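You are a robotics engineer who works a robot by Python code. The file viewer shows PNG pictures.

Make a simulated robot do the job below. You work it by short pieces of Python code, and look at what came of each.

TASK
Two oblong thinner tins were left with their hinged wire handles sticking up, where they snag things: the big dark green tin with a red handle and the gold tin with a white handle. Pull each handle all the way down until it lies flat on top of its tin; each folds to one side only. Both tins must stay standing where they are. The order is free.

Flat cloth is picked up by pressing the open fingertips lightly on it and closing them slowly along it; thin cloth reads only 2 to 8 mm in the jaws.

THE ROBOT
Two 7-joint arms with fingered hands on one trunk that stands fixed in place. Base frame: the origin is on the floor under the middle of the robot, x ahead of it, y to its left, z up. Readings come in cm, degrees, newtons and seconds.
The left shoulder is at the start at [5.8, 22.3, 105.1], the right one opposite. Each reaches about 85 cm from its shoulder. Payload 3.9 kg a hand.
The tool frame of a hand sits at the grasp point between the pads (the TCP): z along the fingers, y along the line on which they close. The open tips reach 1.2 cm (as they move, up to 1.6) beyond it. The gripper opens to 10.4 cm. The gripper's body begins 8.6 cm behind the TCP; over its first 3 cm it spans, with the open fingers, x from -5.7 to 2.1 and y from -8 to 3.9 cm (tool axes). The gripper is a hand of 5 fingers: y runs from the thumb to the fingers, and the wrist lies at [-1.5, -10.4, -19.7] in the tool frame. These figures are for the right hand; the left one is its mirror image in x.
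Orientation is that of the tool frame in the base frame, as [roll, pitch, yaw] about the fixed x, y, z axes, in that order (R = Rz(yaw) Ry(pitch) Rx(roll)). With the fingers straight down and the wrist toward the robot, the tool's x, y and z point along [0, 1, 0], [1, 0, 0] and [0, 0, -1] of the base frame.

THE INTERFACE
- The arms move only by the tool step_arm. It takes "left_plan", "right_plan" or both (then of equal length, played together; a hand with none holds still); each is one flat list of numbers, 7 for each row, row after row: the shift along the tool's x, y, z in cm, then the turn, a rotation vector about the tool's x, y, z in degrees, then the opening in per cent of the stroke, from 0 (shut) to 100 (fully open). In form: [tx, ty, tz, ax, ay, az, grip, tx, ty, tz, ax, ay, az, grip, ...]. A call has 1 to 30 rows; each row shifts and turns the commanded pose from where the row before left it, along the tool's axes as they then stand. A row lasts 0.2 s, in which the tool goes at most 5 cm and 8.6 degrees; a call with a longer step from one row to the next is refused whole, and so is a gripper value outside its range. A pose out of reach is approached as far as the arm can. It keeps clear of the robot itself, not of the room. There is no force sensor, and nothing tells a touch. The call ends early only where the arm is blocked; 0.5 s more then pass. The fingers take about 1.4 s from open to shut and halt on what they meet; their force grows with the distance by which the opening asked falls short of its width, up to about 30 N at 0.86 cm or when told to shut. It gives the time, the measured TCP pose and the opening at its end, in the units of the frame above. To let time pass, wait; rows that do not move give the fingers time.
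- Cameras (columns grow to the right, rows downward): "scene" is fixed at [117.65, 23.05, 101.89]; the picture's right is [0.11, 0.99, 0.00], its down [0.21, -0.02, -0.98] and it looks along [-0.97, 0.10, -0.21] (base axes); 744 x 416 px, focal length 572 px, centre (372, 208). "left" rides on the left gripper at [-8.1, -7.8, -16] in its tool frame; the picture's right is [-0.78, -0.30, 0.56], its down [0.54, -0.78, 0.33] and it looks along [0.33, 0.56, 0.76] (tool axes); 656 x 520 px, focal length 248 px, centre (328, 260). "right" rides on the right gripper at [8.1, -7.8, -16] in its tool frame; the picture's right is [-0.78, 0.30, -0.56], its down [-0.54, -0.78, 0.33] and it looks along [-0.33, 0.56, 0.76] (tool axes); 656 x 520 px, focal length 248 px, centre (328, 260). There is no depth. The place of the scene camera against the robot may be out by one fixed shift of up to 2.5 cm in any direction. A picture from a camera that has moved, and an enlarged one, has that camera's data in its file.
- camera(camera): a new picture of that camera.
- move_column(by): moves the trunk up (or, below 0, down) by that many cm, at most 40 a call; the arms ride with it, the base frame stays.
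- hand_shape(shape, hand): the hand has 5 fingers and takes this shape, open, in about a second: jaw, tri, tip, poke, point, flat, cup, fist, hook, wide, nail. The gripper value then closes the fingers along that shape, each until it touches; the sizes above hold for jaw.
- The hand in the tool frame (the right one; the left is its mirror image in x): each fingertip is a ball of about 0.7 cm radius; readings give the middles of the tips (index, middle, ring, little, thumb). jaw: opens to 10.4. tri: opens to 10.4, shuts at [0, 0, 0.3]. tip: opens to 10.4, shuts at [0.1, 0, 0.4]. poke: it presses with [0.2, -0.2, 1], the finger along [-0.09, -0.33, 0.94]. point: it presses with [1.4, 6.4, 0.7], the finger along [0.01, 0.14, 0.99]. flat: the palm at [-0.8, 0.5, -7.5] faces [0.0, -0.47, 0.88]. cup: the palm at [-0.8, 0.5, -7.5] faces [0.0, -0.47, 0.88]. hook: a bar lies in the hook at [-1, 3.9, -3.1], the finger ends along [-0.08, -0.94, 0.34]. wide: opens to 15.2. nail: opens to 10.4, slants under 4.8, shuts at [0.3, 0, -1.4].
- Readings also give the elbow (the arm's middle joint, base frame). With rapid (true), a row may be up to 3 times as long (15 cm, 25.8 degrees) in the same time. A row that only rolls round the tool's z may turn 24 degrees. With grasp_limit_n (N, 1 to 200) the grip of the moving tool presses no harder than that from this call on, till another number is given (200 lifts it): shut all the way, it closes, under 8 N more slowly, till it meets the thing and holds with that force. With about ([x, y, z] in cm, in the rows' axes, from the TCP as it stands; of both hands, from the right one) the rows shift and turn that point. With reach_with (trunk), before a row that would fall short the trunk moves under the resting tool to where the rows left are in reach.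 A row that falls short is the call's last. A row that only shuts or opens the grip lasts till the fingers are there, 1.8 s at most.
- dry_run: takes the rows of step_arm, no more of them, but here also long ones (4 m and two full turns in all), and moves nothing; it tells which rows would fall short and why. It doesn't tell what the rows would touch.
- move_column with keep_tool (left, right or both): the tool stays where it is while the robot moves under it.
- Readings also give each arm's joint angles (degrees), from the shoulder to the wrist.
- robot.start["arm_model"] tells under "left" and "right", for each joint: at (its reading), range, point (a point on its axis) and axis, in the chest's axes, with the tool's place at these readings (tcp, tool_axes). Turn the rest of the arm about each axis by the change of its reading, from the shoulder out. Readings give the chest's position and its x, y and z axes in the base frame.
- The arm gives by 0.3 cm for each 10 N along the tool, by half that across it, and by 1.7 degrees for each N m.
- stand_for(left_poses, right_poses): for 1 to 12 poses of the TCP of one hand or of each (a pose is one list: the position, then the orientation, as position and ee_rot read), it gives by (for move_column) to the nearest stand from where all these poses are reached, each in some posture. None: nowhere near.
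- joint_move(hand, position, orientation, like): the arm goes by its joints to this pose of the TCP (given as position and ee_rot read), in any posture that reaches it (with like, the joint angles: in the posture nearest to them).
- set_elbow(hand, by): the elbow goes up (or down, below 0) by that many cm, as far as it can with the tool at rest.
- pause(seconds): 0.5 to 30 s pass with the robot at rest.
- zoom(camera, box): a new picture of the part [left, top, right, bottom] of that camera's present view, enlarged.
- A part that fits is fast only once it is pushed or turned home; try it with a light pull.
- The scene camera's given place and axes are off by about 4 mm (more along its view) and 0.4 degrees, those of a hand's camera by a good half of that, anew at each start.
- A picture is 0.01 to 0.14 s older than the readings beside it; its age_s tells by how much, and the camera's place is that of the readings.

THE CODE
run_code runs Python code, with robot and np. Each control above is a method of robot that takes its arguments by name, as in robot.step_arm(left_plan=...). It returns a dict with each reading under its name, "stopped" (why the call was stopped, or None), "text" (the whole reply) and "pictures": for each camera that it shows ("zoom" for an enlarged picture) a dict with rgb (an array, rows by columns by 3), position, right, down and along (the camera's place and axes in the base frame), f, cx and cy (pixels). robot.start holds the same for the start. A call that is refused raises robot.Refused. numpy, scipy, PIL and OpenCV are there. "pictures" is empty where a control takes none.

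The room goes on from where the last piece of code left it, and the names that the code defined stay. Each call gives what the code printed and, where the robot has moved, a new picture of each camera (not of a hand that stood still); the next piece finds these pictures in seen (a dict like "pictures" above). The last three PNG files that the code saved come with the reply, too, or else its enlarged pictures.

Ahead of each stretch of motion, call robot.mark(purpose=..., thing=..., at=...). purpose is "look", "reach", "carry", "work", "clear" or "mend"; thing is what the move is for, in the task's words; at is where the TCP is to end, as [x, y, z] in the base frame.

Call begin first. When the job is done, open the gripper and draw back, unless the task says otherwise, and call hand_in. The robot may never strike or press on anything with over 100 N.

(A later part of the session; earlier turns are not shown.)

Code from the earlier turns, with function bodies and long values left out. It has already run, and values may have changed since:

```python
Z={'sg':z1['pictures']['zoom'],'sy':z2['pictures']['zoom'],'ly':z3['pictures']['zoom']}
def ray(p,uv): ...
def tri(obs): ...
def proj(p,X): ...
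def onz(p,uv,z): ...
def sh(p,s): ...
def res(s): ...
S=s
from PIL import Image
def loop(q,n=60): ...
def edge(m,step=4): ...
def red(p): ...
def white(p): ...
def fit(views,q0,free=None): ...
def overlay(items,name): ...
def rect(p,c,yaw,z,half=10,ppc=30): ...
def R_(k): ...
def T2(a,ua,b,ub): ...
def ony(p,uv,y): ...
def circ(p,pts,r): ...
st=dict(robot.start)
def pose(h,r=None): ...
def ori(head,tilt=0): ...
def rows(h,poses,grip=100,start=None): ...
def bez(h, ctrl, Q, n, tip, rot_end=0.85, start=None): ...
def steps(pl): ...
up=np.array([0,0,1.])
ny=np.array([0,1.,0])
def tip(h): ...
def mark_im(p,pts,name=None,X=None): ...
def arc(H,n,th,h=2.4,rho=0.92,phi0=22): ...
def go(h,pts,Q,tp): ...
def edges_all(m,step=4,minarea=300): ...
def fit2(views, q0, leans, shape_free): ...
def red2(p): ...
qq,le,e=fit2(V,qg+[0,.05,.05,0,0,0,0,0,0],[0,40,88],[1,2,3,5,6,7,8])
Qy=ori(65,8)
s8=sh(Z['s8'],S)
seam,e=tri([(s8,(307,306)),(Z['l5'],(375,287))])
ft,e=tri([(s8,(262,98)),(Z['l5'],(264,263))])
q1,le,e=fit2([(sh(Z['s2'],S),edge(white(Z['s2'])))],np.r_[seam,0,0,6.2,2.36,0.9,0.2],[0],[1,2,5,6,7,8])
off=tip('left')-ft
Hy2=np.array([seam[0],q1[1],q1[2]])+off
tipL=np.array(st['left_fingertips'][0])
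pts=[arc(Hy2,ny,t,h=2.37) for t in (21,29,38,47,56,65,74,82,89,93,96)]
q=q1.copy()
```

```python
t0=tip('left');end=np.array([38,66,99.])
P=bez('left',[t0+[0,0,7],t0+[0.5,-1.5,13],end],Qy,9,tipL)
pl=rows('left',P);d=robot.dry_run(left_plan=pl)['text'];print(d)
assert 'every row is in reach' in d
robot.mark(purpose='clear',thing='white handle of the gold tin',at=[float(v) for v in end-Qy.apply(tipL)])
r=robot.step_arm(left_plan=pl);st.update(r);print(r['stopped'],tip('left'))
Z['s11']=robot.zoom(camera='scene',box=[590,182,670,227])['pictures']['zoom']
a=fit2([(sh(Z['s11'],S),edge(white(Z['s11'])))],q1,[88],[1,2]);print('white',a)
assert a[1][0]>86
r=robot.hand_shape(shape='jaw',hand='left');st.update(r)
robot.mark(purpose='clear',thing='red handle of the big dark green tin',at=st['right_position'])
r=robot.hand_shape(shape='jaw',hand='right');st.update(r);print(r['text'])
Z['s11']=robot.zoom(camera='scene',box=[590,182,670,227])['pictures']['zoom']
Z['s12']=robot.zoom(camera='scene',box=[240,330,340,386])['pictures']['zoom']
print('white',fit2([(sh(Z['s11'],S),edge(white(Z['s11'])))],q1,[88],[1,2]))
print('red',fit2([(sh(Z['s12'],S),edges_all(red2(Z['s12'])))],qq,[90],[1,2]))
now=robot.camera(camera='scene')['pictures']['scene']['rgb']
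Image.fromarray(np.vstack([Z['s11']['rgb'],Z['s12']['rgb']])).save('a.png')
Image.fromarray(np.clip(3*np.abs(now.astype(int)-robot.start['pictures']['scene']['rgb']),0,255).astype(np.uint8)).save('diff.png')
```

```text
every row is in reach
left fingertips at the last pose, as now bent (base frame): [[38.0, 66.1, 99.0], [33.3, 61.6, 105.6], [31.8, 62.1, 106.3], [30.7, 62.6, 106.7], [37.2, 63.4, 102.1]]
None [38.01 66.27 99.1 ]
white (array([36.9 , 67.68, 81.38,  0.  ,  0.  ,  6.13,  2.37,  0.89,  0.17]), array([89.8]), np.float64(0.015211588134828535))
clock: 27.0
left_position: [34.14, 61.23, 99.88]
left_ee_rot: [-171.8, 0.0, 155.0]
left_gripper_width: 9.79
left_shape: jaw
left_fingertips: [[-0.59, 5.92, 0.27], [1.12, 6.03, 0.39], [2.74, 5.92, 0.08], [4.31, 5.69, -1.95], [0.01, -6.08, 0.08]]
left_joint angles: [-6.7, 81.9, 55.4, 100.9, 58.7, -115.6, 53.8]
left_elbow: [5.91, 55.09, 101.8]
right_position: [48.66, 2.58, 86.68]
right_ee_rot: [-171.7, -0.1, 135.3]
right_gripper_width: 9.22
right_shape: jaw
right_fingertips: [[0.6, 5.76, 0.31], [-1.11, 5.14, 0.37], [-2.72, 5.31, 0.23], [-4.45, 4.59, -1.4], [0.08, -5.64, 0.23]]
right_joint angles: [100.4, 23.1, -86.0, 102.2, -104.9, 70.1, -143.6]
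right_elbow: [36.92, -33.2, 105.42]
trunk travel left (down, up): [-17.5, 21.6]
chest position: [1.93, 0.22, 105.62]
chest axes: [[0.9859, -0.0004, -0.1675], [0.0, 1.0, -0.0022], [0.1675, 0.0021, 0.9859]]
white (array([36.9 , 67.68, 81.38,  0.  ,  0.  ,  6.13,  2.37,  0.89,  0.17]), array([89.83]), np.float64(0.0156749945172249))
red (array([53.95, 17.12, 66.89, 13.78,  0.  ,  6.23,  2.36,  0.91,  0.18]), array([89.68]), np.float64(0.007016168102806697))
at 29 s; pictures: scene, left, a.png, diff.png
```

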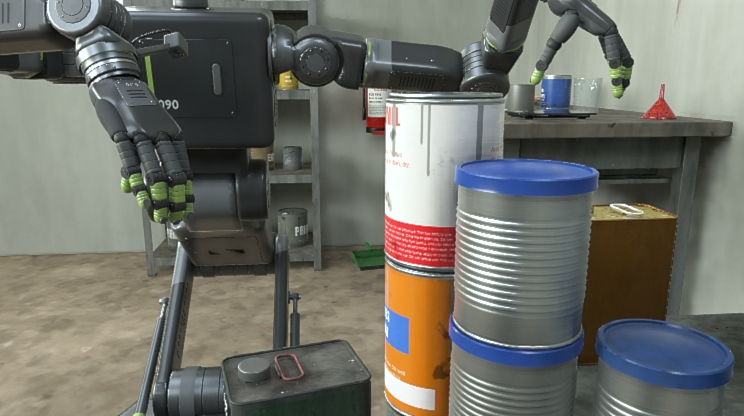

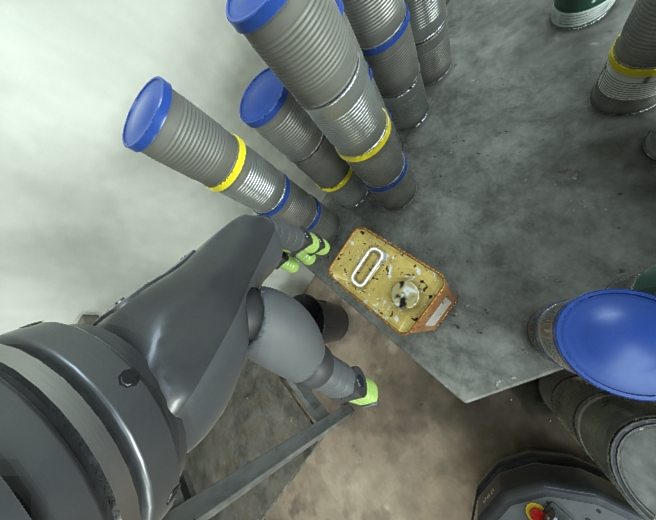

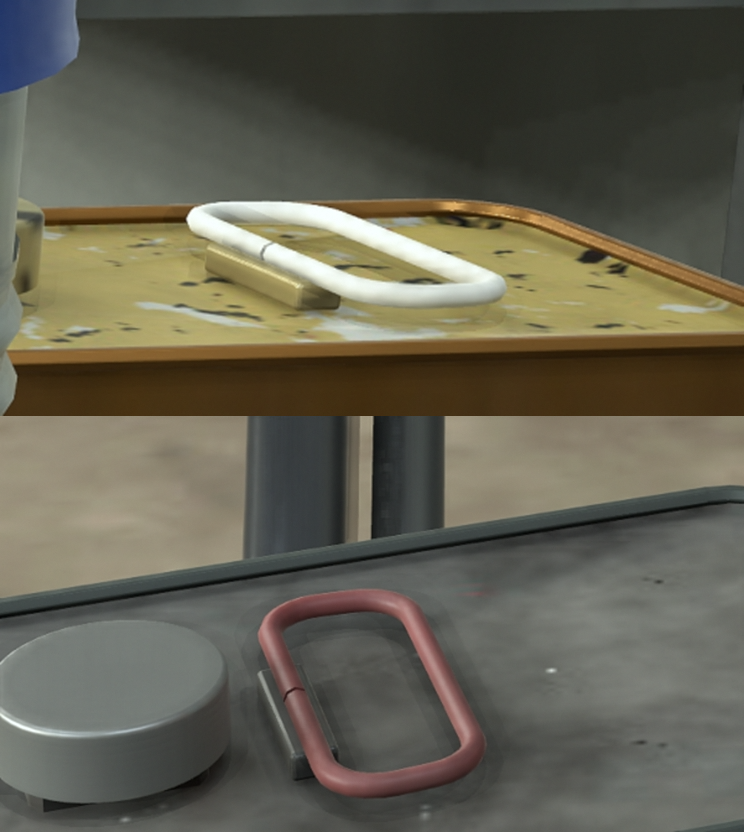

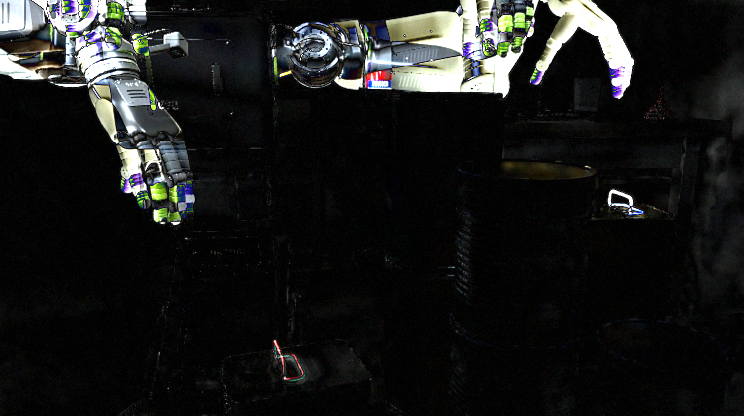

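Request:
hand_in()

```text
Handed in.
```

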